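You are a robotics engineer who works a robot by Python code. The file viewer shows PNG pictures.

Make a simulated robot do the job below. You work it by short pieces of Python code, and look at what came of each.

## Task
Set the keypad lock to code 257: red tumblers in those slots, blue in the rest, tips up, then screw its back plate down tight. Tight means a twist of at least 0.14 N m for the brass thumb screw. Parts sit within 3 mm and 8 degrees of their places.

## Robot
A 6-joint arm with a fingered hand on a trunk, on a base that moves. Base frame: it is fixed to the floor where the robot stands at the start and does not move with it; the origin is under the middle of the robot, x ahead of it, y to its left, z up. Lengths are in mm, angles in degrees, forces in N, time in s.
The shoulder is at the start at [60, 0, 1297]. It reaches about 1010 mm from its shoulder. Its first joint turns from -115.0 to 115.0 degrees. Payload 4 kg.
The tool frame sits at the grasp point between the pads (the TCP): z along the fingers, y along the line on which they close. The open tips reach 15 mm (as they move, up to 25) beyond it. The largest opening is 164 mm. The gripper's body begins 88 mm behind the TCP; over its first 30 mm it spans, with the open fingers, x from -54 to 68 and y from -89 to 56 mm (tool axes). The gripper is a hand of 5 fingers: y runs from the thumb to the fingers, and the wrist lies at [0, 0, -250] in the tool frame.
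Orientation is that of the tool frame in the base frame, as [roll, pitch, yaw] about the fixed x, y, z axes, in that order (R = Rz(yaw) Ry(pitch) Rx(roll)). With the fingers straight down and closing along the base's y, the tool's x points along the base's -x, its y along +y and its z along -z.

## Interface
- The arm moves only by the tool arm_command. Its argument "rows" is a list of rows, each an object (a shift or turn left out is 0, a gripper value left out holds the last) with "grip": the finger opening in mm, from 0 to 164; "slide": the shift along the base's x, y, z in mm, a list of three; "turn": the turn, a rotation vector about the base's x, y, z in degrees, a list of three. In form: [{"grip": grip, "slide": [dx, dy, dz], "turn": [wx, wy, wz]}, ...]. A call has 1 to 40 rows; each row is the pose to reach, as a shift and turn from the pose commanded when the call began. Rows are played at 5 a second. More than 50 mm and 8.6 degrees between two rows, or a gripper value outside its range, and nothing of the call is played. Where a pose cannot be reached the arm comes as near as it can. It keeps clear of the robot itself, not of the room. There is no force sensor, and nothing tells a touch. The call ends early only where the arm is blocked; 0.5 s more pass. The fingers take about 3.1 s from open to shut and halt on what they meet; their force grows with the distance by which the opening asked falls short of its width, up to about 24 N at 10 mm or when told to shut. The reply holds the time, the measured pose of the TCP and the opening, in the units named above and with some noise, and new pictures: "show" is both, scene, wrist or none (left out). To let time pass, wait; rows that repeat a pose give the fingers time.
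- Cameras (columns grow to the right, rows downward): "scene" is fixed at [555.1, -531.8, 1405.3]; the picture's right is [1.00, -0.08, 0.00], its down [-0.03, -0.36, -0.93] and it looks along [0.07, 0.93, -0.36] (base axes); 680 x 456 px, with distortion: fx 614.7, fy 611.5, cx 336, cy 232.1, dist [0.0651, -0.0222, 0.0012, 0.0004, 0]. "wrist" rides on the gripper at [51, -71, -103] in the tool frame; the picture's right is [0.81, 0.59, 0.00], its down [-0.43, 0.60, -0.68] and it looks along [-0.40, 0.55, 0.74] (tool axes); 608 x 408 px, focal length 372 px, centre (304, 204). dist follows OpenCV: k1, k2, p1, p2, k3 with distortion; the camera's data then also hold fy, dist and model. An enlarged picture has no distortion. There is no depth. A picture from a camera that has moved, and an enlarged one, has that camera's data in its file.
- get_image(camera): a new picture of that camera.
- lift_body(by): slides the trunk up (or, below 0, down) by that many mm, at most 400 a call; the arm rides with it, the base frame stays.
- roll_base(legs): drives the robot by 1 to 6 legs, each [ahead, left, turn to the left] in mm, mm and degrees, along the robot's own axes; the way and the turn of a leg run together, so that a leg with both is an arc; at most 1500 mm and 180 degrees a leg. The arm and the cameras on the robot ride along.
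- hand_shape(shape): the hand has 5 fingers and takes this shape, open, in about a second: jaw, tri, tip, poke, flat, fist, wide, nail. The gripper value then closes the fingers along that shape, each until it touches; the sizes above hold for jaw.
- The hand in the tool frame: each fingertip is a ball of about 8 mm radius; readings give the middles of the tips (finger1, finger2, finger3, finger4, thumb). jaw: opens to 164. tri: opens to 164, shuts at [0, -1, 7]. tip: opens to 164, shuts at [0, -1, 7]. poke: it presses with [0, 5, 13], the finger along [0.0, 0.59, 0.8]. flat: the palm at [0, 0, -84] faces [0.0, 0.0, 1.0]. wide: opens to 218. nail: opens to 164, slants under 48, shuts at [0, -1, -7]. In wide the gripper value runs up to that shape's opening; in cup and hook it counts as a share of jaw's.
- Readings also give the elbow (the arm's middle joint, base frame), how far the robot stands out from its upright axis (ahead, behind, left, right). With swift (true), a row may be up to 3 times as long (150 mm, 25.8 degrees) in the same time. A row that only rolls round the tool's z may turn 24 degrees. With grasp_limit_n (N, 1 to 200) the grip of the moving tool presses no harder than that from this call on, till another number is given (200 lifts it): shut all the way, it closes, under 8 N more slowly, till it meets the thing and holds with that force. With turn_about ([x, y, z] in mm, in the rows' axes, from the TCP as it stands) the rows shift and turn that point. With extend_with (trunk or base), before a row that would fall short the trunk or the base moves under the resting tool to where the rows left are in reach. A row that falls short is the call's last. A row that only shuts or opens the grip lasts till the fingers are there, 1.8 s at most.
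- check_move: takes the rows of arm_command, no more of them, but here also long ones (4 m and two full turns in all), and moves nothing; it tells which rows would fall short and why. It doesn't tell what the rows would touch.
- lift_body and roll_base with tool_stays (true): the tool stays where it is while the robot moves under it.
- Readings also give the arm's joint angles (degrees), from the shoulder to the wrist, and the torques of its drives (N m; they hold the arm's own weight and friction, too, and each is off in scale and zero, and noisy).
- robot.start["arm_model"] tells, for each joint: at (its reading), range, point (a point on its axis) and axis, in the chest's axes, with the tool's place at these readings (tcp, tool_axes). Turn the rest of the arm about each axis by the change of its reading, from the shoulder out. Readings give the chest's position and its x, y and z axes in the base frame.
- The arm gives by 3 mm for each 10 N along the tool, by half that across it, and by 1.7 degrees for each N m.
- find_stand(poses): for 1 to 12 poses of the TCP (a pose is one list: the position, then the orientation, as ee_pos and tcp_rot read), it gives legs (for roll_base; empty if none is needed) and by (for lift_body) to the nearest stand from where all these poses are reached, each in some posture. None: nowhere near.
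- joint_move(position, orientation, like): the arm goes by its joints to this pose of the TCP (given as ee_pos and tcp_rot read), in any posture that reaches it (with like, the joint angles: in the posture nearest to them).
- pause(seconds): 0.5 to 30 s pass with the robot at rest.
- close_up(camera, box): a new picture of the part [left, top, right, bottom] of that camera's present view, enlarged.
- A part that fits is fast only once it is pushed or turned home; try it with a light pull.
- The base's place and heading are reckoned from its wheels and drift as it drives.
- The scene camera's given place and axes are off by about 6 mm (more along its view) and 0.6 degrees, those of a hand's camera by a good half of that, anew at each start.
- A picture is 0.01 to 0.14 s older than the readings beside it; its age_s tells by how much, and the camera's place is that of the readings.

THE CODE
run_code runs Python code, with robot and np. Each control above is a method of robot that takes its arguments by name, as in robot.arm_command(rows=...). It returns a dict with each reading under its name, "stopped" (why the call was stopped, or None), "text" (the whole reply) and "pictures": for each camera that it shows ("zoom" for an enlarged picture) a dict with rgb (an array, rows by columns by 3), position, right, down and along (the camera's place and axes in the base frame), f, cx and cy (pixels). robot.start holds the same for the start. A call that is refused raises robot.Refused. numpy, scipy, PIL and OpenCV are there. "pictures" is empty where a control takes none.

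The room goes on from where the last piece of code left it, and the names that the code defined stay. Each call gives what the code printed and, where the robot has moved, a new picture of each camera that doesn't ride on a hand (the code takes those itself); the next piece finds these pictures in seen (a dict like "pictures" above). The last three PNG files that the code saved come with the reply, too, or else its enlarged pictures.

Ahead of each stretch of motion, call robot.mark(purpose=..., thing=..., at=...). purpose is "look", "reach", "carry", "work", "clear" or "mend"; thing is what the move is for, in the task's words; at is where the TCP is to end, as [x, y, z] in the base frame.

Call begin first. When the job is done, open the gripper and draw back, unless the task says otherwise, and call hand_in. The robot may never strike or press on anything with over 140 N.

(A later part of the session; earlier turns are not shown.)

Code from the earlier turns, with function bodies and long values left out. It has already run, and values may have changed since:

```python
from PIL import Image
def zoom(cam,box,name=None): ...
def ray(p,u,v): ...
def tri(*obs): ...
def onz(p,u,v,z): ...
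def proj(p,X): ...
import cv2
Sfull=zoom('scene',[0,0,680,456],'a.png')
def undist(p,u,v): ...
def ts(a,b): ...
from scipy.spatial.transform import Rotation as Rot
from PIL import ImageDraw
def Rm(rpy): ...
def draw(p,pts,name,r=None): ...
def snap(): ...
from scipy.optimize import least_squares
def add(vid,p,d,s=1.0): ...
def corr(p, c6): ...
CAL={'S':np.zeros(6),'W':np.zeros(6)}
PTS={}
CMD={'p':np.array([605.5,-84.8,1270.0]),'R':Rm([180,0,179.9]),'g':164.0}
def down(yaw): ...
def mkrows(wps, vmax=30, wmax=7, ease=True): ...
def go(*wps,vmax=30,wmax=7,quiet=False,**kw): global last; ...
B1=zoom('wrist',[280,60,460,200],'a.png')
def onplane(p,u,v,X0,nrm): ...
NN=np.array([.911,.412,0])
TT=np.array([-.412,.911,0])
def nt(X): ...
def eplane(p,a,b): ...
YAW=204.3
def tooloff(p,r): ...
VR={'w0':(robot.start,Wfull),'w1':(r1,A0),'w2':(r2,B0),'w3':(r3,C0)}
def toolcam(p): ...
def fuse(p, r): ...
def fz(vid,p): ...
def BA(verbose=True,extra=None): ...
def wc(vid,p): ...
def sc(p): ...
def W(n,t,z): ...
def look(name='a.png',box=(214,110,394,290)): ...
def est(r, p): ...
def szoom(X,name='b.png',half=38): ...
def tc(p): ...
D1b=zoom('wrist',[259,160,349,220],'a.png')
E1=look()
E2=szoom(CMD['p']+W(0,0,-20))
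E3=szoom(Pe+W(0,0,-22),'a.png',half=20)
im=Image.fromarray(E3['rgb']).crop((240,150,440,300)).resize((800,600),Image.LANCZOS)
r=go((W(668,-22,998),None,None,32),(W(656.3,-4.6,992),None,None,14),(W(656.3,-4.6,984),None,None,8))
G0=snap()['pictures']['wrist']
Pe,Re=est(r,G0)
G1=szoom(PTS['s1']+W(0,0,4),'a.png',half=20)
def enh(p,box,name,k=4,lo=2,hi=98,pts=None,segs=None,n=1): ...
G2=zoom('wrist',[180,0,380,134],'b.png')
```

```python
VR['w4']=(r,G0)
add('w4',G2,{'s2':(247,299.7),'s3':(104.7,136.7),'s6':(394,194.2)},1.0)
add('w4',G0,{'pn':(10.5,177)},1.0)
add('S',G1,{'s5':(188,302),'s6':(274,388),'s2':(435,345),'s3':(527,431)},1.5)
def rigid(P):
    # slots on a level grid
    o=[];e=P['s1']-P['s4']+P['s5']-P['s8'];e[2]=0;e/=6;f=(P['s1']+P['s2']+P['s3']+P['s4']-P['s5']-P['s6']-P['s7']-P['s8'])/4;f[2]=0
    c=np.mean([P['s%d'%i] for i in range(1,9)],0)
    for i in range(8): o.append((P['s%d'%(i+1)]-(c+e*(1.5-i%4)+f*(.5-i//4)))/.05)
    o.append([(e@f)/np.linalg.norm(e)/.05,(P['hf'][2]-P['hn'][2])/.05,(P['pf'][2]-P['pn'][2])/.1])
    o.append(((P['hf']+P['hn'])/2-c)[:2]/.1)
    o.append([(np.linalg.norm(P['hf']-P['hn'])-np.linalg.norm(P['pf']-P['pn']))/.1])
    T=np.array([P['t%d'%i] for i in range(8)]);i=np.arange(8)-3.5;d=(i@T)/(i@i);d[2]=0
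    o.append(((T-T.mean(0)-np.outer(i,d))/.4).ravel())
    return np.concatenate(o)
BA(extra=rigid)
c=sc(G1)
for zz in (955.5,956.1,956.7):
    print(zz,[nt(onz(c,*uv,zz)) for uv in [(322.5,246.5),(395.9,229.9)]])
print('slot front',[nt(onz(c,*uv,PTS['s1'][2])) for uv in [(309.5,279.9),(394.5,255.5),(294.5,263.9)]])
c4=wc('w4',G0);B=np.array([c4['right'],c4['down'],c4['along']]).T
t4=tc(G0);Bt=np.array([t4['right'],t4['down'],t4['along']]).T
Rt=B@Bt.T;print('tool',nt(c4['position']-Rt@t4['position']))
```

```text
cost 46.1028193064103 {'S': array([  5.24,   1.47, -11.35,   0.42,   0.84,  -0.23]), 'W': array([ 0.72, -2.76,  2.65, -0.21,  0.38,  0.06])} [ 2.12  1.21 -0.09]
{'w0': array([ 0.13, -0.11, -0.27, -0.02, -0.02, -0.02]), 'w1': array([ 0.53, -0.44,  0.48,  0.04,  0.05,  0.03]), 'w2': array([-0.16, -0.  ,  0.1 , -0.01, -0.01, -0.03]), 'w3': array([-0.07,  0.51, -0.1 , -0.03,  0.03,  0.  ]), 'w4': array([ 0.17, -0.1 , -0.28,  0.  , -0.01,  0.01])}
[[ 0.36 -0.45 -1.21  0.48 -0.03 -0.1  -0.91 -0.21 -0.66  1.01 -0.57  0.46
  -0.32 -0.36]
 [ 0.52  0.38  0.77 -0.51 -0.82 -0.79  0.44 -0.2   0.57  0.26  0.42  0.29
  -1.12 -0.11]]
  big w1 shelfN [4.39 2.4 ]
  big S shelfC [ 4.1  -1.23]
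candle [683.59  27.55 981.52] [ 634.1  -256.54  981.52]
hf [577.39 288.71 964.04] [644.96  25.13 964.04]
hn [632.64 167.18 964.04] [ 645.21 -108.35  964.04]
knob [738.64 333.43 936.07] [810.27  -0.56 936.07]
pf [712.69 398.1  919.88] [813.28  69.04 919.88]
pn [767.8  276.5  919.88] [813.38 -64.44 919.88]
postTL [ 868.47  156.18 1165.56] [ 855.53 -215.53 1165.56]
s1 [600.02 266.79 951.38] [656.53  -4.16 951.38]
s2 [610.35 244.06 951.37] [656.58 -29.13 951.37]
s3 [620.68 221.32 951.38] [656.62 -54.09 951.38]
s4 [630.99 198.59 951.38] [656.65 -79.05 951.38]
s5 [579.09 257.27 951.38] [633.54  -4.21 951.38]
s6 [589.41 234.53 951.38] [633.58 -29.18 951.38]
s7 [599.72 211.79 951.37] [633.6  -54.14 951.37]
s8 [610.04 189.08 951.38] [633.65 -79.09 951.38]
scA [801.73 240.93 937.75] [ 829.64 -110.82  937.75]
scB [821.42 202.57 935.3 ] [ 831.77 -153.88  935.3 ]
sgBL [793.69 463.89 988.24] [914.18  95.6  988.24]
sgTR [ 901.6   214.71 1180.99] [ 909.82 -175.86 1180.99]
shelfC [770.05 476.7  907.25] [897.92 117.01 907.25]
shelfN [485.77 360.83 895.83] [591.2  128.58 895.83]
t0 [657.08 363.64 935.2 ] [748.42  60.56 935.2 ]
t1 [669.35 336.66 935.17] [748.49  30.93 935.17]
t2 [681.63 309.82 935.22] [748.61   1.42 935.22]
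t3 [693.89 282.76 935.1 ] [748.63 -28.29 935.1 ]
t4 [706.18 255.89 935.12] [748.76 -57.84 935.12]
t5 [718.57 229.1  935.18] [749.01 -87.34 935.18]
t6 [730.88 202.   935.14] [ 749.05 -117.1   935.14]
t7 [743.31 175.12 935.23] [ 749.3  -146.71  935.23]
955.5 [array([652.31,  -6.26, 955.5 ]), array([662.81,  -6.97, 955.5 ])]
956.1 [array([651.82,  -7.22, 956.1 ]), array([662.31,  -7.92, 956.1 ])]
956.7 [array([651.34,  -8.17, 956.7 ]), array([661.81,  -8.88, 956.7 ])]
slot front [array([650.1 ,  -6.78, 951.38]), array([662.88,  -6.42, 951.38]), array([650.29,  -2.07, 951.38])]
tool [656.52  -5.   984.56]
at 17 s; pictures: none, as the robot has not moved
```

```python
def savg(X,half=13,n=6):
    u,v=proj(sc(Sfull),X);box=[int(u-half*1.5),int(v-half),int(u+half*1.5),int(v+half)]
    ps=[zoom('scene',box) for i in range(n)]
    p=dict(ps[0]);p['rgb']=np.mean([q['rgb'].astype(float) for q in ps],0);p['sd']=np.std([q['rgb'].astype(float) for q in ps],0).mean()
    return p
def boxsegs(cen,ang,w=10.5,d=3.0,h=8):
    a=np.radians(ang);e=NN*np.cos(a)+TT*np.sin(a);f=-NN*np.sin(a)+TT*np.cos(a)
    c=[cen+e*w/2*i+f*d/2*j for i,j in [(-1,1),(-1,-1),(1,-1),(1,1)]]
    s=[(c[0],c[1]),(c[1],c[2])]
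    if h: s+=[(x,x+[0,0,h]) for x in c[:3]]
    else: s+=[(c[2],c[3]),(c[3],c[0])]
    return s
def show(p,X,name,segs=None,rad=(80,65),k=5,lo=5,hi=97):
    c=sc(p);u,v=proj(c,X);box=(int(u-rad[0]),int(v-rad[1]),int(u+rad[0]),int(v+rad[1]))
    enh(p,box,name,k,lo,hi,segs=[(proj(c,a),proj(c,b)) for a,b in segs or []]);return box
G3=savg(PTS['s1']+W(0,0,4),half=20);print(G3['sd'],G3['f'])
bx=show(G3,PTS['s1']+W(0,0,5),'a.png');print(bx)
show(G3,PTS['s1']+W(0,0,5),'b.png',boxsegs(W(657.0,-6.2,956.2),0)+boxsegs(PTS['s1'],0,12.4,5.4,0))
g=cv2.GaussianBlur(G3['rgb'],(0,0),1.0)
yl=(g[...,0]-g[...,2])
for u in range(328,393,8):
    col=yl[222:256,u-2:u+3].mean(1);d=np.diff(col);i=np.argmin(d);print(u,222+i+.5,d[i].round(2),end=' | ')
```

```text
0.6708100615222365 6969.8
(263, 161, 423, 291)
328 246.5 -1.04 | 336 244.5 -1.11 | 344 242.5 -1.46 | 352 241.5 -1.44 | 360 239.5 -1.12 | 368 237.5 -1.39 | 376 235.5 -1.43 | 384 233.5 -1.3 | 392 231.5 -1.5 |
at 17 s; pictures: a.png, b.png
```

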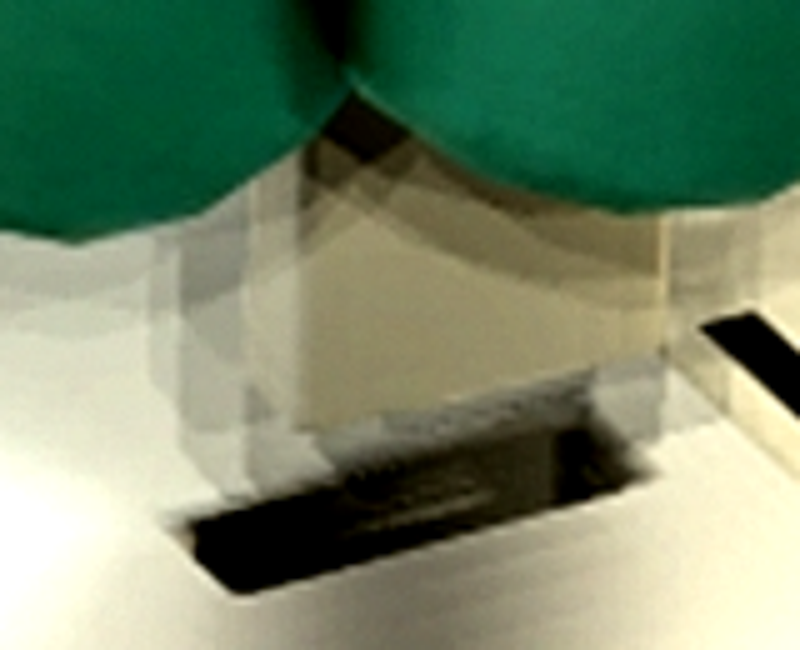

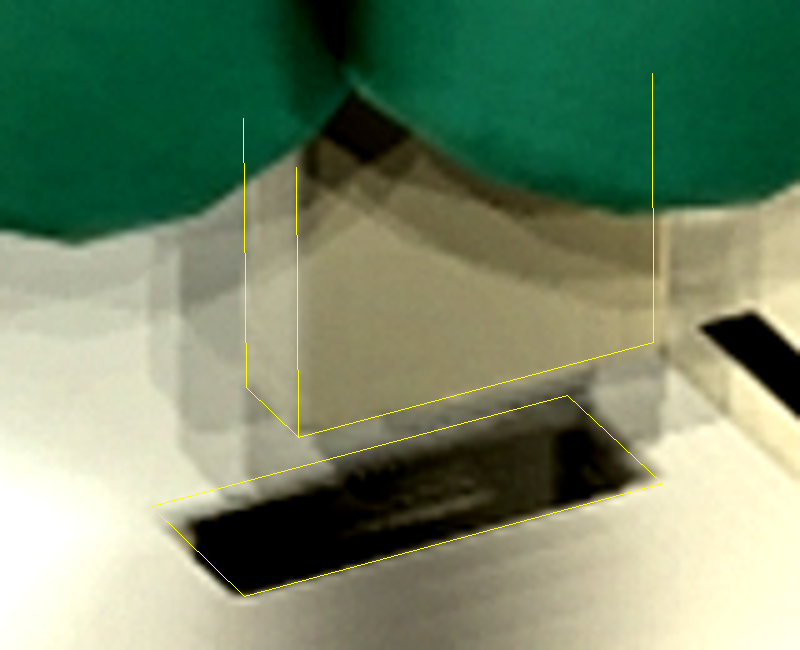

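```python
p0=CMD['p'].copy()
r=go((p0+W(-0.6,1.5,-2.5),down(YAW+2.5),None,4),(p0+W(-0.6,1.5,-8.3),None,None,2))
G3=savg(PTS['s1']+W(0,0,4),half=20)
Image.fromarray(G3['rgb'].astype(np.uint8)).save('b.png')
show(G3,PTS['s1']+W(0,0,5),'a.png',boxsegs(PTS['s1'],0))
Gw=look('c.png');print(nt(est(r,Gw)[0]),r['fingertips'])
```

```text
t 17.8 pos [597.8, 267.0, 976.2] err [-0.82 -0.32  0.5 ] rot err [-0.31  0.18  0.  ] grip 2.1
[655.06  -3.34 976.56] [[9.7, -2.7, 7.2], [6.1, 6.0, 6.3], [-6.1, 4.2, 6.3], [-11.7, -3.8, 6.8], [0.0, -10.1, 6.3]]
at 18 s; pictures: scene, b.png, a.png, c.png
```

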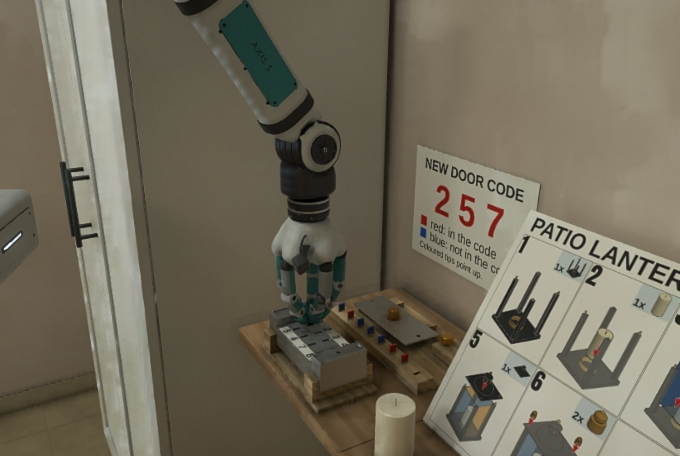

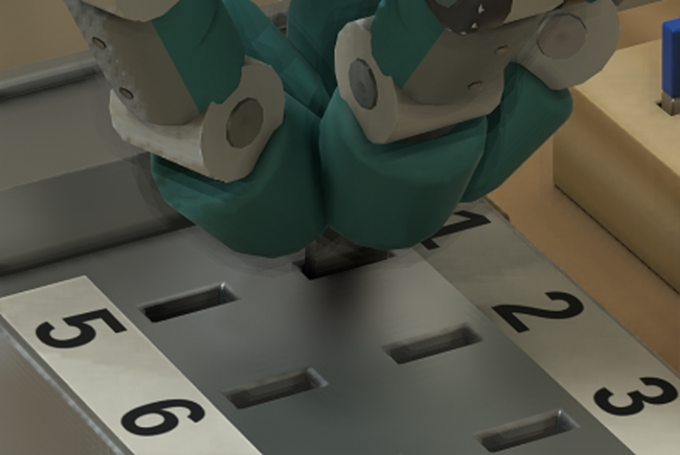

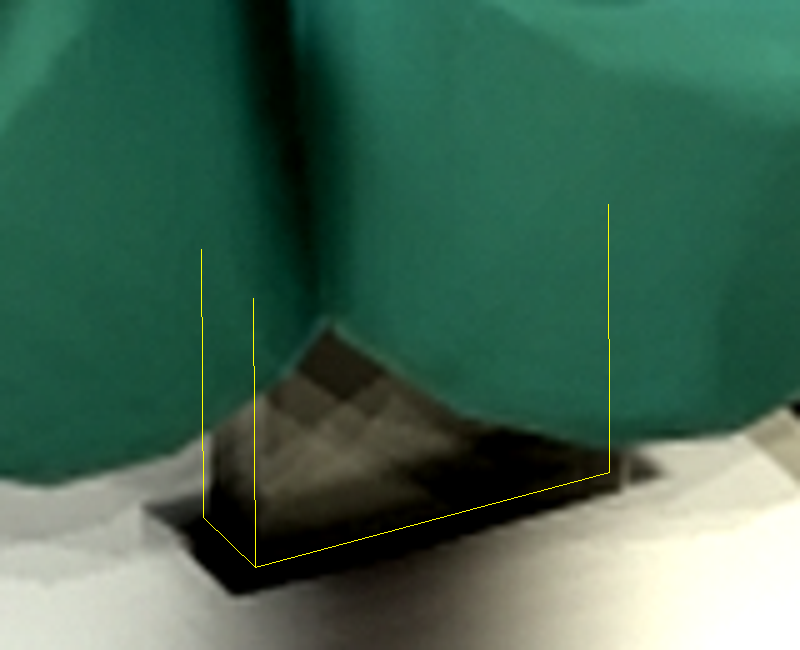

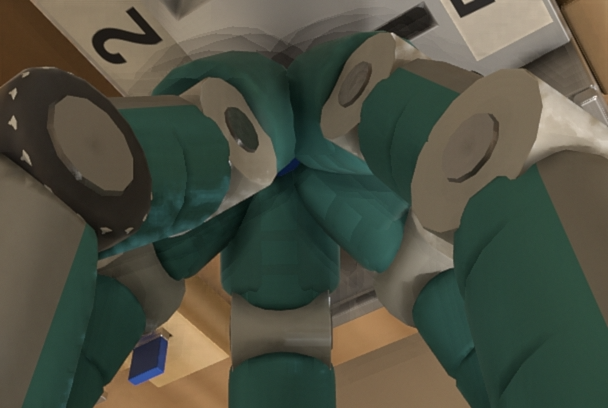

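```python
robot.mark(purpose='clear',thing='blue tumbler in slot 1',at=[599,267,1000])
p0=CMD['p'].copy()
r=go((p0+W(0,0,-0.8),None,None),(None,None,14),(p0+W(0,0,22),None,17,11))
G4=szoom(PTS['s1']+W(0,0,8),'a.png',half=24)
Gw=look('c.png',(204,60,404,240));print(nt(est(r,Gw)[0]),r['fingertips'])
```

```text
t 20.1 pos [599.5, 269.1, 1000.1] err [0.88 1.78 2.4 ] rot err [-0.31  0.18  0.  ] grip 16.2
[ 656.69   -2.31 1000.63] [[15.7, -4.4, 7.5], [10.4, 14.1, 7.0], [-8.9, 13.6, 7.1], [-14.6, -4.9, 6.0], [-0.4, -16.2, 7.1]]
at 20 s; pictures: scene, a.png, c.png
```

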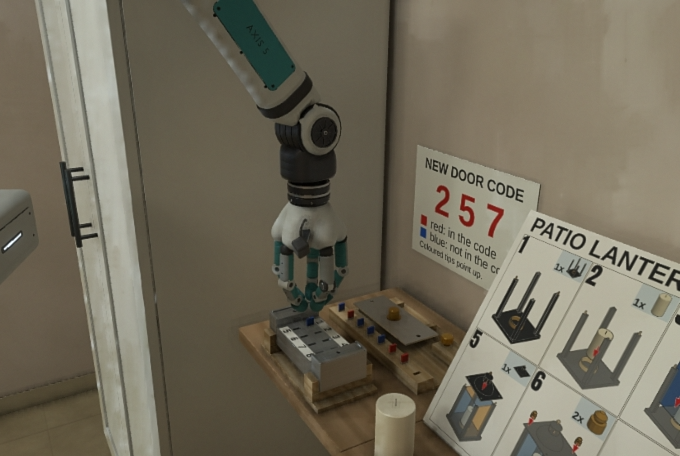

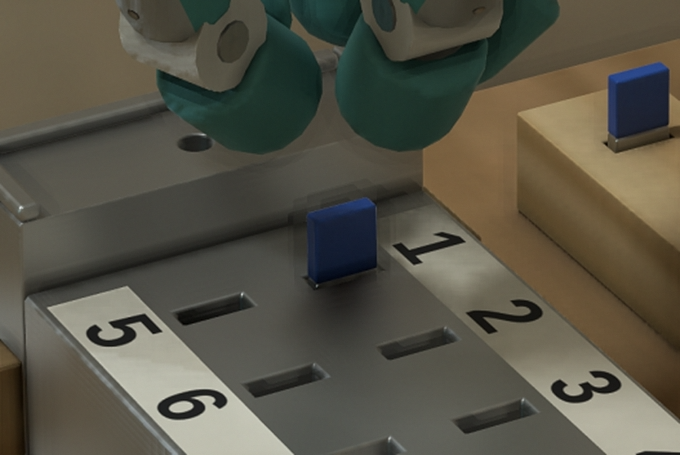

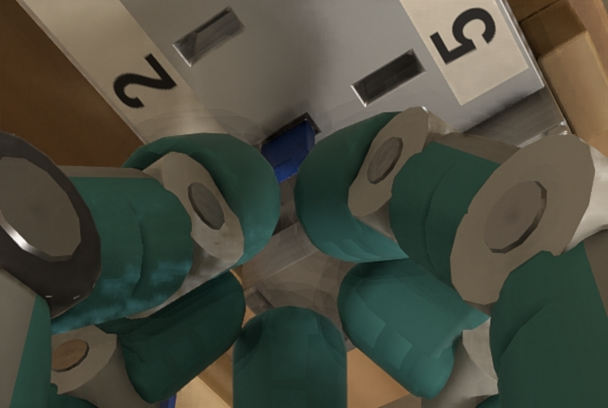

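```python
G5=savg(PTS['s1']+W(0,0,6),half=19,n=3)
show(G5,PTS['s1']+W(0,0,6),'a.png',boxsegs(PTS['s1'],0,h=11.5)+boxsegs(PTS['s1']+W(0,0,11.5),0,h=0),lo=0,hi=100)
G6=savg(PTS['t6']+W(0,0,-6),half=19,n=3)
show(G6,PTS['t6']+W(0,0,-6),'b.png',boxsegs(PTS['t6']+W(0,0,-14),0,h=14)+boxsegs(PTS['t6'],0,h=0),lo=0,hi=100)
```

```text
at 20 s; pictures: a.png, b.png
```

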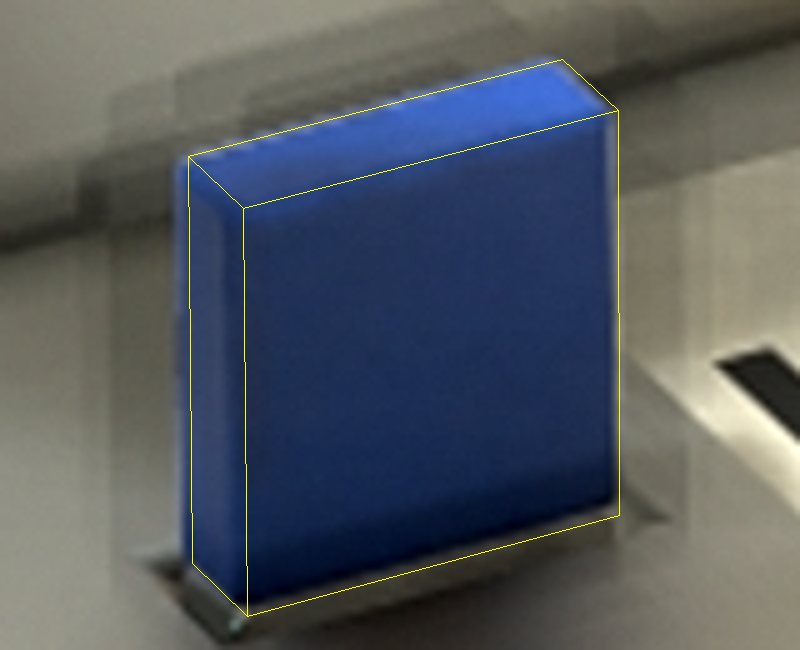

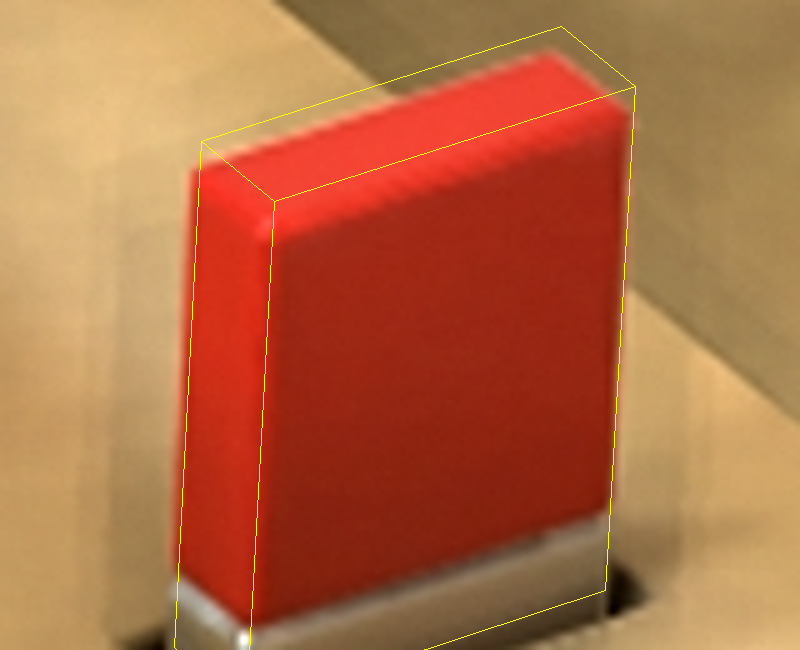

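```python
from scipy.optimize import minimize
def colmask(a,col):
    a=a.astype(float);R_,G_,B_=a[...,0],a[...,1],a[...,2]
    if col=='b': return (B_>G_*1.12+2)&(B_>R_*1.02)
    return (R_>G_*2.3)&(R_>B_*2.3)
def fit_top(p,col,zt,name='a.png'):
    c=tc(p);a=cv2.GaussianBlur(p['rgb'],(0,0),1.2);m=colmask(a,col)
    n,lab,stt,cen=cv2.connectedComponentsWithStats(m.astype(np.uint8))
    u0,v0=proj(c,[0,0,zt+1]);k=min([i for i in range(1,n) if stt[i,4]>800],key=lambda i:np.hypot(*(cen[i]-[u0,v0])));m=lab==k
    af=a.astype(float);fing=(af[...,1]>af[...,0]*1.15)&(af[...,1]>=af[...,2]*0.98)
    valid=~cv2.dilate(fing.astype(np.uint8),np.ones((7,7))).astype(bool)
    valid[:int(v0-45)]=False
    def poly(x):
        an=np.radians(x[2]);e=np.array([np.cos(an),np.sin(an),0]);f=np.array([-np.sin(an),np.cos(an),0])
        return np.array([proj(c,np.array([x[0],x[1],zt+h])+e*5.25*i+f*1.5*j) for h in (0,11) for i,j in [(-1,-1),(1,-1),(1,1),(-1,1)]])
    def cost(x):
        im=np.zeros(m.shape,np.uint8);cv2.fillConvexPoly(im,cv2.convexHull((poly(x)*16).astype(np.int32)),255,cv2.LINE_AA,4)
        return np.abs(im/255.-m)[valid].sum()
    best=min((minimize(cost,x0,method='Nelder-Mead',options={'initial_simplex':np.array(x0)+np.r_[np.zeros((1,3)),np.diag([1,1,3.])],'xatol':.02,'fatol':1}) for x0 in ([0,0,0],[1,1,0],[-1,-1,0])),key=lambda s:s.fun)
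    im=Image.fromarray(p['rgb']).copy();d=ImageDraw.Draw(im);q=poly(best.x);d.line([tuple(q[i]) for i in (0,1,2,3,0)],fill=(255,255,0));im.save(name)
    return best.x,best.fun
print(fit_top(D1b,'b',6.3,'c.png'))
ZG=939.6
def to_rack(i,col):
    T=nt(PTS['t%d'%i]);robot.mark(purpose='reach',thing={'r':'red','b':'blue'}[col]+' tumbler',at=[float(v) for v in W(T[0],T[1],ZG)])
    n,t=T[0]-0.4,T[1]
    r=go((W(n-12,t+(nt(CMD['p'])[1]-t)*0.13,992),down(YAW),18,32),(W(n,t,968),None,None,16),(W(n,t,950),None,None,12),(W(n,t,ZG),None,None,6))
    return rack_check(r,col)
def rack_check(r,col):
    p=zoom('wrist',[259,150,349,210]);Pe,Re=est(r,p);zt=0.5*(Pe[2]+CMD['p'][2])-935.0
    x,cst=fit_top(p,col,zt);print('tool',nt(Pe),'cmd',nt(CMD['p']),'zt',zt,'top in tool',x,cst)
    szoom(CMD['p'],'b.png');return x,zt
x,zt=to_rack(6,'r')
```

```text
(array([  4.32,   0.18, -31.97]), np.float64(7606.505882352942))
t 22.6 pos [731.5, 203.4, 939.2] err [ 1.23  1.64 -0.4 ] rot err [-0.26  0.32  0.3 ] grip 16.9
tool [ 749.93 -116.6   939.64] cmd [ 748.4  -117.06  939.6 ] zt 4.618171589014878 top in tool [ 0.88 -1.19 -0.64] 189.4392156862745
at 23 s; pictures: scene, c.png, a.png, b.png
```

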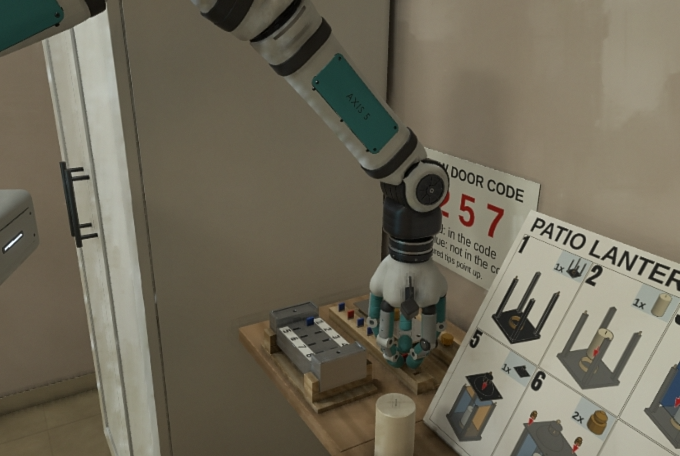

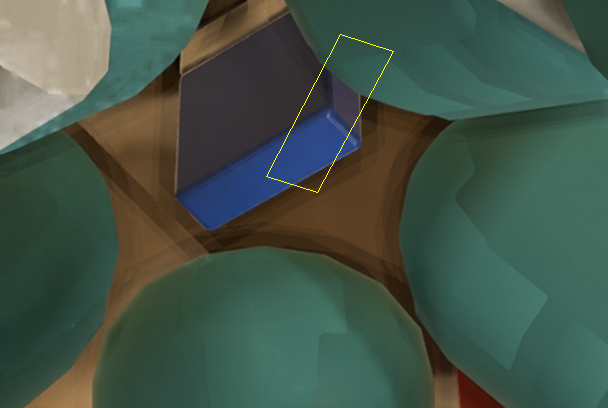

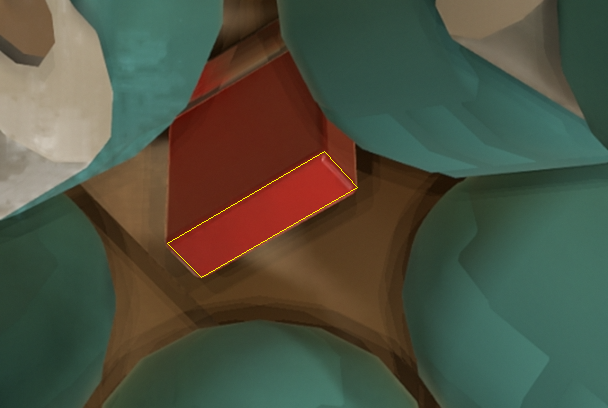

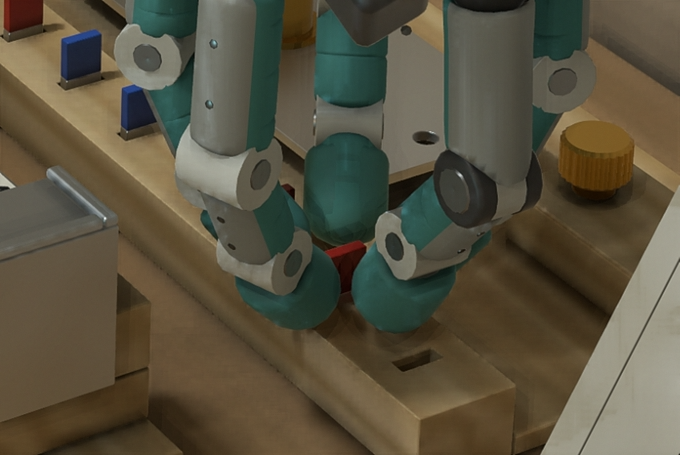

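```python
def colmask(a,col):
    a=a.astype(float);R_,G_,B_=a[...,0],a[...,1],a[...,2]
    if col=='b': return (B_>G_*1.04)&(B_>R_*0.85)
    return (R_>G_*2.3)&(R_>B_*2.3)
print(fit_top(D1b,'b',6.3,'c.png'))
LT=25.1
def pick_carry(x,zt,slot,col,dyaw=1.0):
    global ZB
    S=nt(PTS['s%d'%slot]);ZB=zt+LT
    dn=-(x[0]+0.2);dt=x[1]+1.0
    if abs(dn)<.5: dn=0
    if abs(dt)<.5: dt=0
    p0=CMD['p']+W(dn,dt,0)
    go(*([(p0,None,None)] if dn or dt else []),(None,None,0),grasp_limit_n=8)
    zh=S[2]+ZB+2.5;n,t=S[0]-0.4,S[1]+1.0
    robot.mark(purpose='carry',thing={'r':'red','b':'blue'}[col]+' tumbler to slot %d'%slot,at=[float(v) for v in W(n,t,zh-6)])
    a=nt(p0)
    r=go((p0+W(0,0,16),None,None,8),(p0+W(0,0,40),None,None,24),(W(a[0]-18,a[1]+(t-a[1])*.15,1001),None,None,30),(W(n+10,t+(a[1]-t)*.08,1001),down(YAW+dyaw),None,32),(W(n,t,995),None,None,16),(W(n,t,zh),None,None,6))
    return hover_check(r,slot)
def hover_check(r,slot):
    global HP,HB
    S=PTS['s%d'%slot];w=snap()['pictures']['wrist'];Pe,Re=est(r,w)
    zb=0.5*(Pe[2]+CMD['p'][2])-ZB
    HP=savg(S+W(0,0,4),half=20,n=8)
    cen=np.array([S[0],S[1],zb])
    HB=show(HP,S+W(0,0,4),'a.png',lo=5,hi=97)
    show(HP,S+W(0,0,4),'b.png',boxsegs(cen,0)+boxsegs(S,0,12.4,5.4,0))
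    Image.fromarray(w['rgb']).save('c.png')
    print('tool',nt(Pe),'cmd',nt(CMD['p']),'slot',nt(S),'zb',zb,r['fingertips']);return zb
zb=pick_carry(x,zt,5,'r')
```

```text
(array([-0.67,  1.56, -1.12]), np.float64(533.7803921568627))
t 23.9 pos [729.9, 202.3, 939.2] err [ 0.62  0.98 -0.4 ] rot err [-0.26  0.32  0.3 ] grip 0.2
t 26.7 pos [577.4, 259.8, 982.7] err [-0.72  1.87 -0.89] rot err [-0.09  0.18  0.4 ] grip 1.4
tool [632.88  -1.2  983.  ] cmd [632.93  -3.21 983.59] slot [633.54  -4.21 951.38] zb 953.5792613511132 [[9.7, -3.0, 7.1], [5.6, 6.4, 7.5], [-5.6, 5.9, 7.3], [-11.1, -3.1, 6.7], [-0.3, -8.7, 6.9]]
at 27 s; pictures: scene, a.png, b.png, c.png
```

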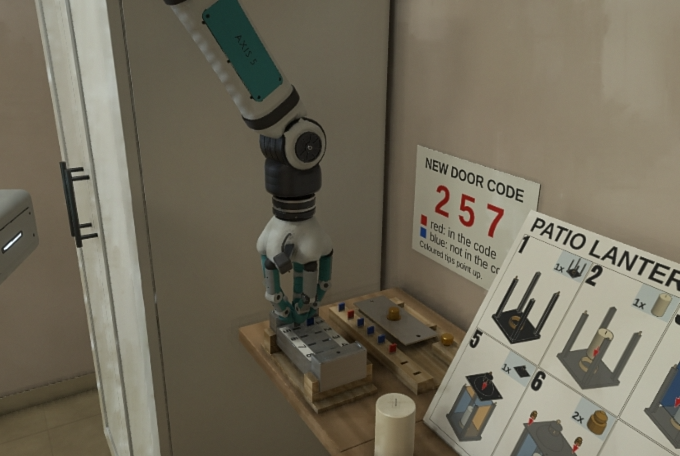

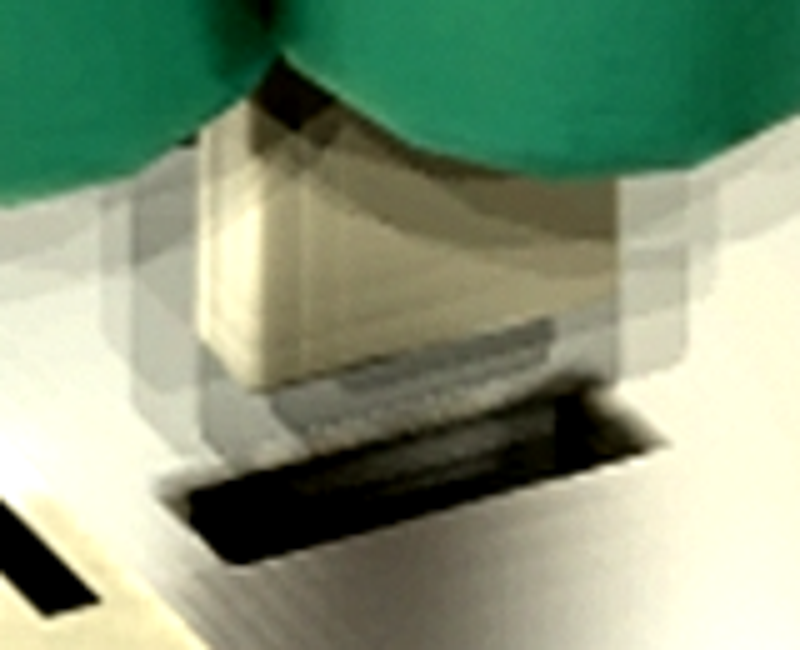

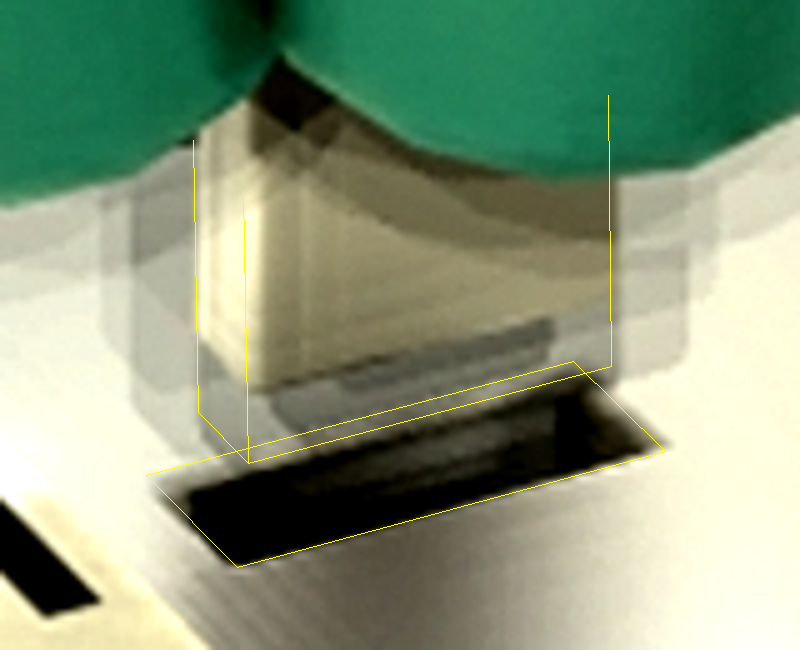

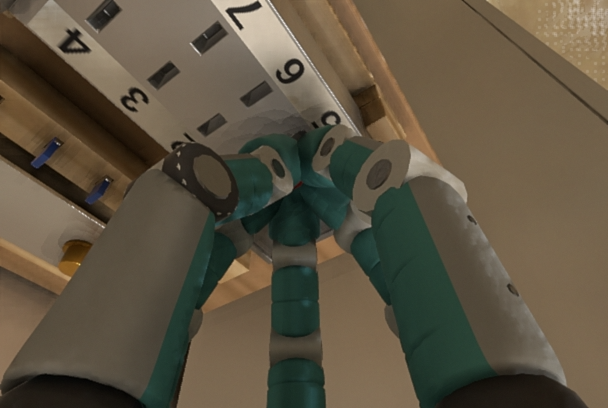

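```python
ZS=951.38;K=8
def ortho(c,n0,n1,t0,t1,z):
    n,t=np.meshgrid(np.arange(n0,n1,1/K),np.arange(t1,t0,-1/K))
    X=n[...,None]*NN/(NN@NN)+t[...,None]*TT/(TT@TT)+np.array([0,0,z]);d=X-c['position'];a=d@c['along']
    u=c['cx']+c['f']*(d@c['right'])/a;v=c['cy']+c['f']*(d@c['down'])/a
    return cv2.remap(np.asarray(c['rgb'],np.float32),u.astype(np.float32),v.astype(np.float32),cv2.INTER_CUBIC)
NN=NN/np.linalg.norm(NN);TT=TT/np.linalg.norm(TT)
REF=ortho(wc('w2',B1),605,685,-100,15,ZS)
Image.fromarray(REF.clip(0,255).astype(np.uint8)).save('a.png')
rH=last
HW=zoom('wrist',[60,0,360,160]);cur=corr(fuse(HW,rH),CAL['W'])
Image.fromarray(ortho(cur,605,685,-100,15,ZS).clip(0,255).astype(np.uint8)).save('b.png')
print([nt(PTS['s%d'%i]) for i in (1,8)])
```

```text
[array([656.64,  -4.16, 951.38]), array([633.75, -79.1 , 951.38])]
at 27 s; pictures: a.png, b.png
```

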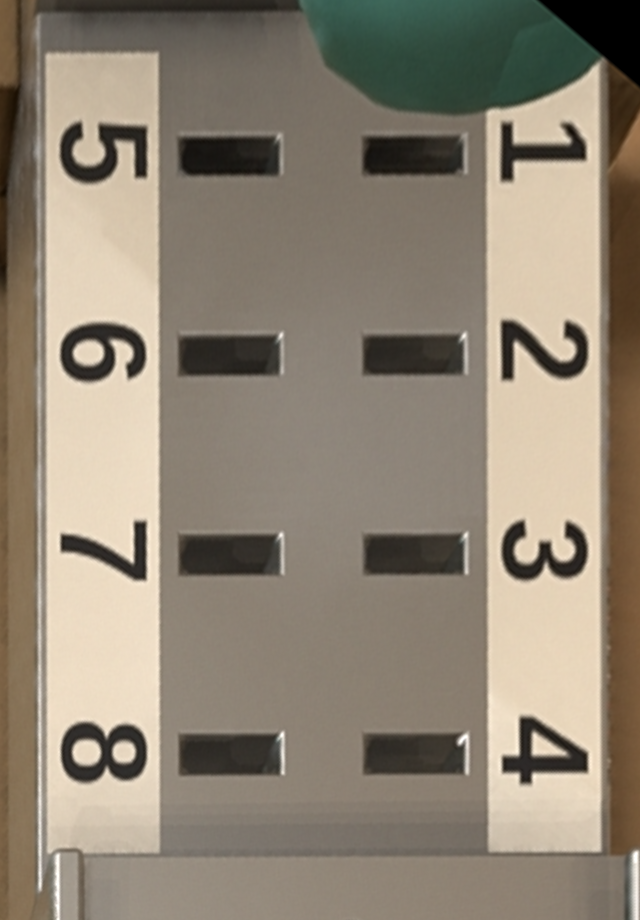

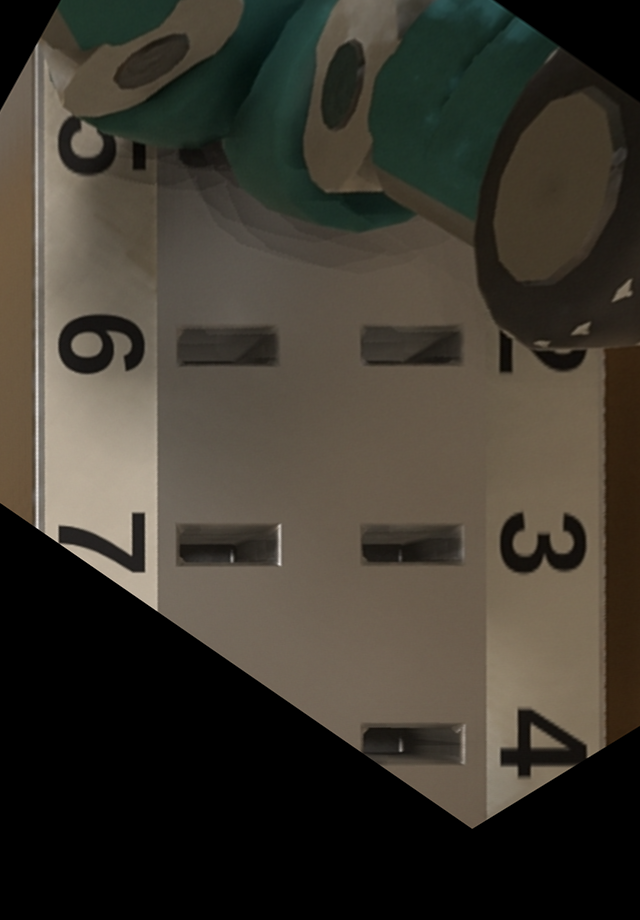

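```python
DIG={'5':(103,152),'6':(103,351),'7':(103,551),'8':(103,752),'1':(543,150),'2':(543,351),'3':(543,551),'4':(543,751)}
def gray(a): return np.log(np.clip(a.astype(np.float32).mean(2),5,255))
def pnp(r,verbose=True):
    ps=[zoom('wrist',b) for b in ([0,0,304,204],[152,0,456,204],[304,0,608,204],[304,150,608,354],[0,150,304,354])]
    cams=[corr(fuse(p,r),CAL['W']) for p in ps];ob=[];g=gray(REF)
    for c in cams:
        o=ortho(c,605,685,-100,15,ZS);go_=gray(o)
        for k,(u,v) in DIG.items():
            if k=='1': v+=0
            T=g[v-38:v+38,u-52:u+52];S_=go_[v-72:v+72,u-86:u+86]
            m=cv2.matchTemplate(S_,T,cv2.TM_CCOEFF_NORMED);j,i=np.unravel_index(m.argmax(),m.shape)
            if m.max()<0.88 or not(0<i<m.shape[1]-1 and 0<j<m.shape[0]-1): continue
            sx=(m[j,i-1]-m[j,i+1])/(2*(m[j,i-1]-2*m[j,i]+m[j,i+1]));sy=(m[j-1,i]-m[j+1,i])/(2*(m[j-1,i]-2*m[j,i]+m[j+1,i]))
            X=W(605+u/K,15-v/K,ZS);Y=W(605+(u+i+sx-34)/K,15-(v+j+sy-34)/K,ZS)
            ob.append((c,X,proj(c,Y),k))
    Pe,Re=est(r,ps[0])
    def f(x):
        Rr=Rot.from_rotvec(np.radians(x[3:])).as_matrix()
        return np.concatenate([x[:3]/.8,x[3:]/.07]+[(proj(c,Pe+Rr.T@(X-Pe-x[:3]))-uv)/.4 for c,X,uv,k in ob])
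    s=least_squares(f,np.zeros(6),loss='soft_l1')
    if verbose: print('digits',''.join(o[3] for o in ob),'cost',round(s.cost,1),'tool',nt(Pe+s.x[:3]),'reading',nt(Pe),'cmd',nt(CMD['p']))
    return Pe+s.x[:3],Rot.from_rotvec(np.radians(s.x[3:])).as_matrix()@Re
Pt,Rt=pnp(rH)
def edge(Pt,l,rr,slot,k=5):
    c=sc(HP);S=nt(PTS['s%d'%slot]);f=lambda q:(HB[0]+q[0]/k-.5,HB[1]+q[1]/k-.5)
    a,b=[nt(onz(c,*f(q),Pt[2]-ZB)) for q in (l,rr)];m=(a+b)/2+[0,1.5,0]
    print('by height: offset',(m-S)[:2],'width %.2f yaw %.1f'%(np.linalg.norm(b-a),np.degrees(np.arctan2(*(b-a)[[1,0]]))),'in tool',(m-nt(Pt)))
    for y in (0,-1):
        a,b=[nt(onplane(c,*f(q),Pt+TT*(y-1.5),TT)) for q in (l,rr)];m=(a+b)/2+[0,1.5,0]
        print('by y=%d: offset'%y,m-S,'in tool',m-nt(Pt))
edge(Pt,(257,392),(620,297),5)
```

```text
digits 346 cost 0.9 tool [633.25  -2.12 982.81] reading [632.99  -1.2  983.  ] cmd [633.04  -3.21 983.59]
by height: offset [2.18 3.96] width 10.51 yaw -0.5 in tool [  2.59   1.87 -29.72]
by y=0: offset [1.28 2.09 2.89] in tool [  1.68  -0.   -28.54]
by y=-1: offset [0.79 1.09 3.52] in tool [  1.2   -1.   -27.91]
at 27 s; pictures: 115_zoom.png, 116_zoom.png, 117_zoom.png
```

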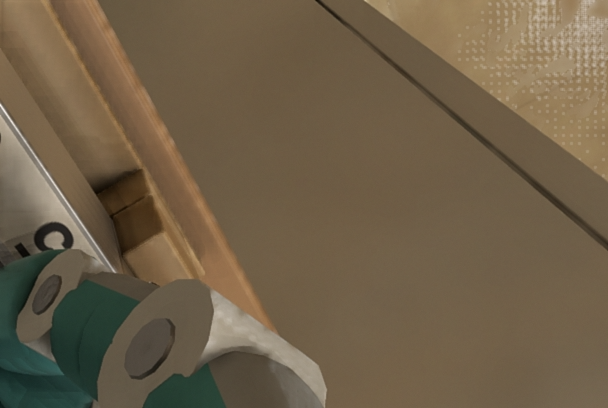

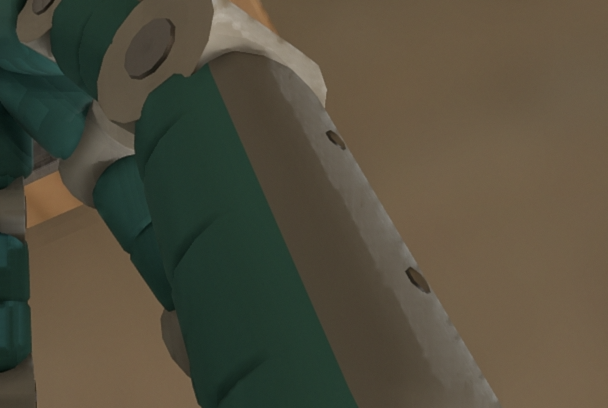

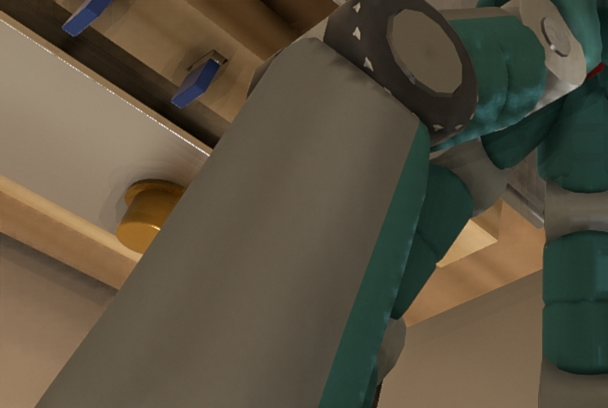

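```python
def insert(slot,dn,dt,dz,dyaw=0):
    p0=CMD['p'].copy();R1=Rot.from_euler('z',dyaw,degrees=True).as_matrix()@CMD['R']
    r=go((p0+W(dn,dt,-0.7),R1,None,4),(p0+W(dn,dt,dz),None,None,1.8))
    S=PTS['s%d'%slot];G=savg(S+W(0,0,4),half=20)
    Pt,Rt=pnp(r)
    show(G,S+W(0,0,5),'a.png',boxsegs(S,0));Image.fromarray(G['rgb'].astype(np.uint8)).save('b.png')
    look('c.png');print(r['fingertips'])
insert(5,-1.1,-1.7,-6.4)
```

```text
t 28.2 pos [576.6, 256.9, 977.9] err [-1.21  0.97  0.71] rot err [-0.04  0.09  0.4 ] grip 1.4
digits 73467 cost 2.0 tool [631.7   -4.56 977.33] reading [631.5   -3.19 978.1 ] cmd [631.94  -4.91 977.19]
[[9.7, -3.0, 7.1], [5.6, 6.4, 7.5], [-5.6, 5.9, 7.3], [-11.1, -3.1, 6.7], [-0.3, -8.7, 6.9]]
at 28 s; pictures: scene, a.png, b.png, c.png
```

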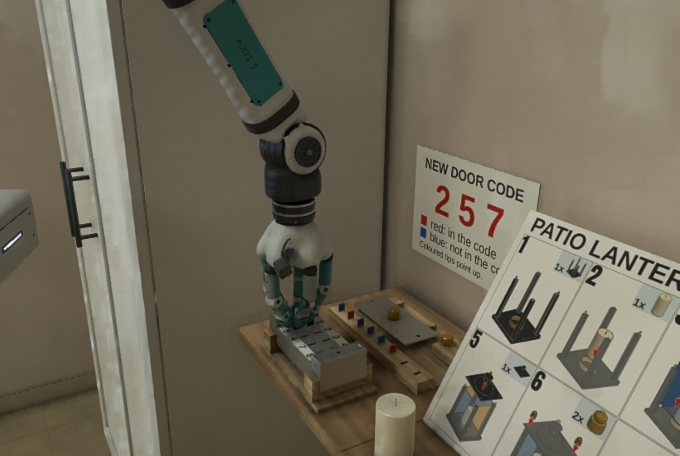

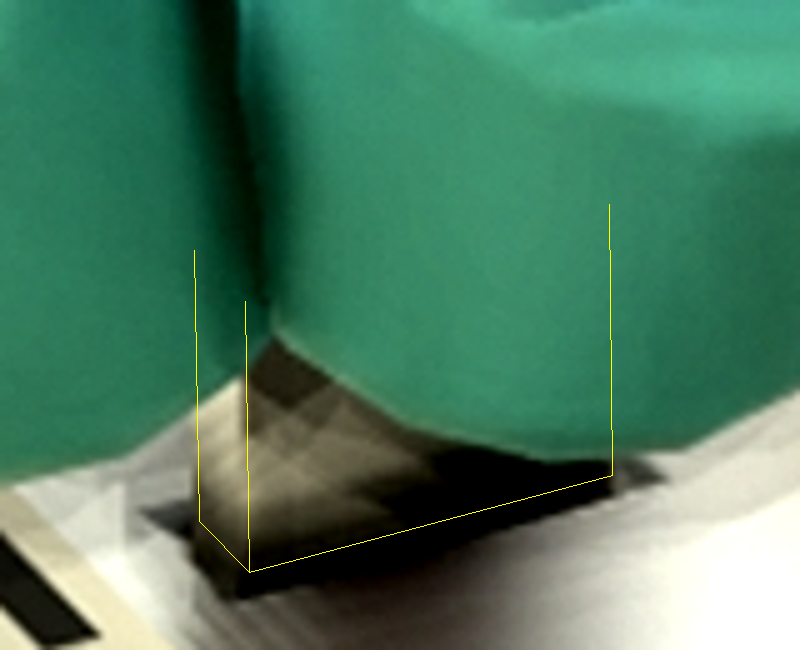

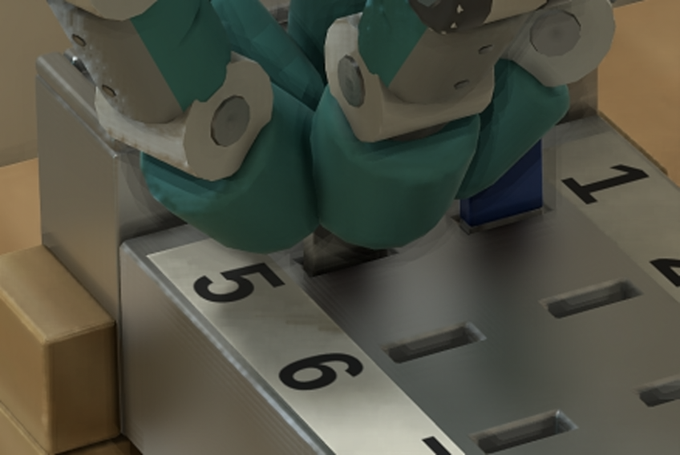

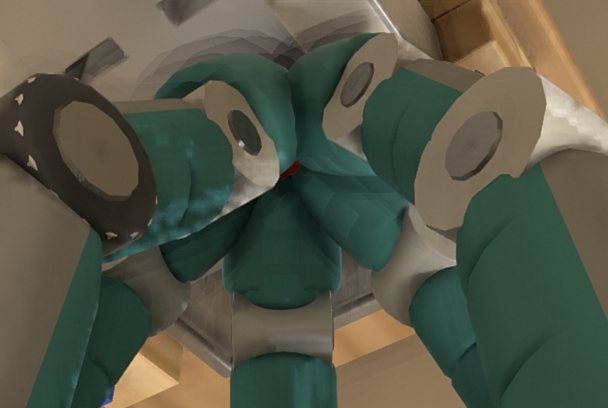

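```python
def release(slot,dz=-1.3):
    p0=CMD['p'].copy()
    robot.mark(purpose='clear',thing='tumbler in slot %d'%slot,at=[float(v) for v in p0+W(0,0,18)])
    go((p0+W(0,0,dz),None,None),(None,None,14),(p0+W(0,0,18),None,17,10))
def lockview(name='c.png'):
    return zoom('scene',[268,300,366,366],name)
release(5)
x,zt=to_rack(5,'r');lockview()
```

```text
t 30.2 pos [576.4, 258.0, 996.2] err [-1.41  2.07  1.01] rot err [-0.04  0.09  0.4 ] grip 17.8
t 32.6 pos [719.6, 230.5, 940.2] err [1.39 1.56 0.6 ] rot err [-0.13  0.05  0.4 ] grip 18.8
tool [750.56 -86.33 940.12] cmd [748.74 -87.35 939.6 ] zt 4.859648374126209 top in tool [ 1.54 -1.43 -0.24] 1457.6705882352942
at 33 s; pictures: scene, a.png, b.png, c.png
```

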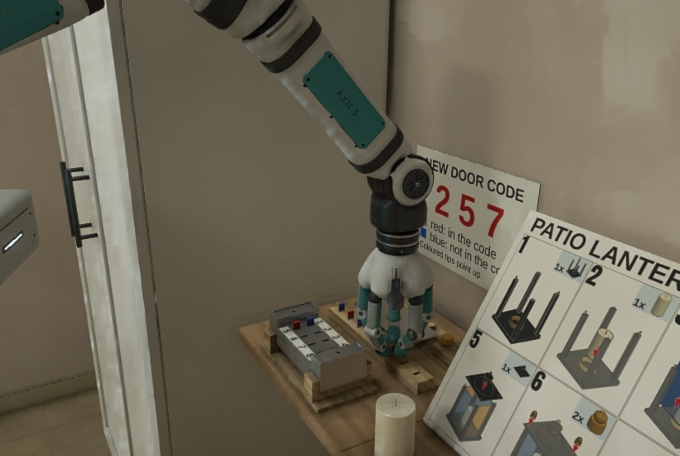

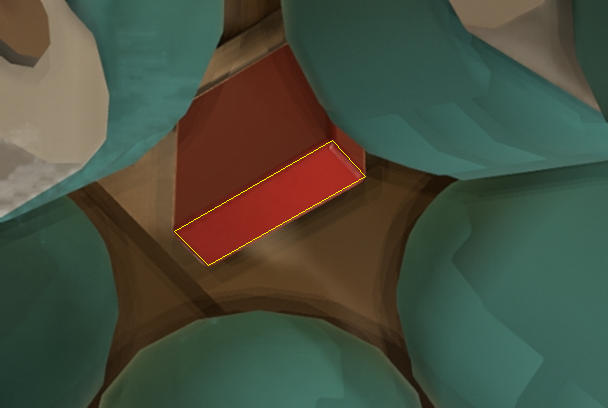

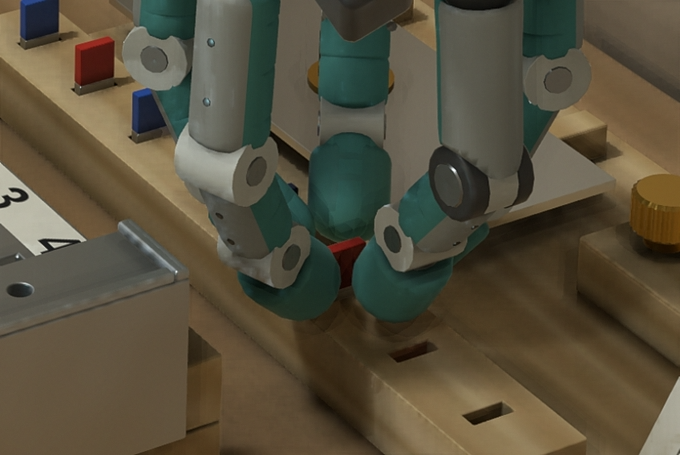

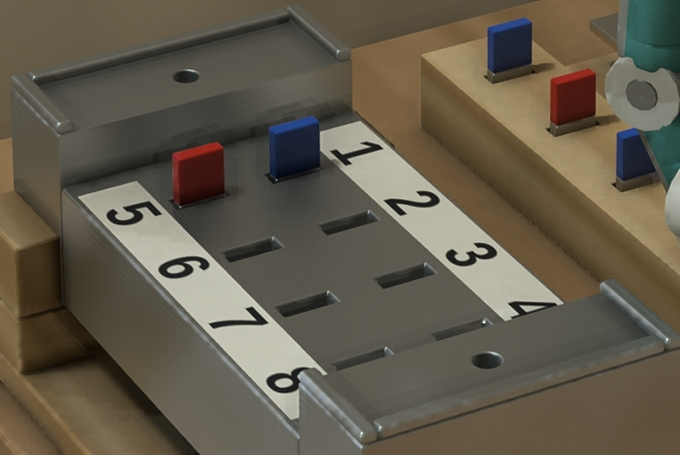

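```python
def pick_carry(x,zt,slot,col,dyaw=1.0):
    global ZB
    S=nt(PTS['s%d'%slot]);ZB=zt+23.8
    dn=-(x[0]+0.1);dt=x[1]+1.0
    if abs(dn)<.6: dn=0
    if abs(dt)<.6: dt=0
    p0=CMD['p']+W(dn,dt,0)
    go(*([(p0,None,None)] if dn or dt else []),(None,None,0),grasp_limit_n=8)
    zh=S[2]+ZB+3;n,t=S[0]-1.2,S[1]-0.3
    robot.mark(purpose='carry',thing={'r':'red','b':'blue'}[col]+' tumbler to slot %d'%slot,at=[float(v) for v in W(n,t,zh-6)])
    a=nt(p0)
    r=go((p0+W(0,0,16),None,None,8),(p0+W(0,0,40),None,None,24),(W(a[0]-18,a[1]+(t-a[1])*.15,1000),None,None,30),(W(n+10,t+(a[1]-t)*.08,1000),down(YAW+dyaw),None,32),(W(n,t,994),None,None,16),(W(n,t,zh),None,None,6))
    return hover_check(r,slot)
def hover_check(r,slot):
    global HP,HB,Pt,Rt
    S=PTS['s%d'%slot];Pt,Rt=pnp(r);zb=Pt[2]-ZB
    HP=savg(S+W(0,0,4),half=20,n=8)
    cen=np.array([S[0],S[1],zb])
    HB=show(HP,S+W(0,0,4),'a.png',lo=5,hi=97)
    show(HP,S+W(0,0,4),'b.png',boxsegs(cen,0)+boxsegs(S,0,12.8,5.2,0))
    Image.fromarray(snap()['pictures']['wrist']['rgb']).save('c.png')
    print('tool-slot',nt(Pt-S),'ZB',ZB,r['fingertips']);return zb
def to_rack(i,col):
    T=nt(PTS['t%d'%i]);robot.mark(purpose='reach',thing={'r':'red','b':'blue'}[col]+' tumbler',at=[float(v) for v in W(T[0],T[1],ZG)])
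    n,t=T[0]-1.6,T[1]-0.2
    r=go((W(n-12,t+(nt(CMD['p'])[1]-t)*0.13,992),down(YAW),18,32),(W(n,t,968),None,None,16),(W(n,t,950),None,None,12),(W(n,t,ZG),None,None,6))
    return rack_check(r,col)
zb=pick_carry(x,zt,2,'r')
```

```text
t 34.1 pos [716.3, 230.2, 939.8] err [-0.41  1.94  0.2 ] rot err [-0.04  0.09  0.4 ] grip 0.0
t 36.6 pos [609.6, 243.0, 985.0] err [ 0.21 -0.29  1.97] rot err [0.   0.22 0.3 ] grip 0.6
digits 34673467 cost 1.3 tool [655.25 -30.64 983.77] reading [655.53 -29.84 984.55] cmd [655.49 -29.44 983.03]
tool-slot [-1.44 -1.51 32.39] ZB 28.65964837412621 [[9.7, -2.7, 7.2], [5.1, 4.4, 9.2], [-6.9, 5.1, 8.4], [-10.8, -2.9, 7.0], [0.4, -9.6, 7.0]]
at 37 s; pictures: scene, a.png, b.png, c.png
```

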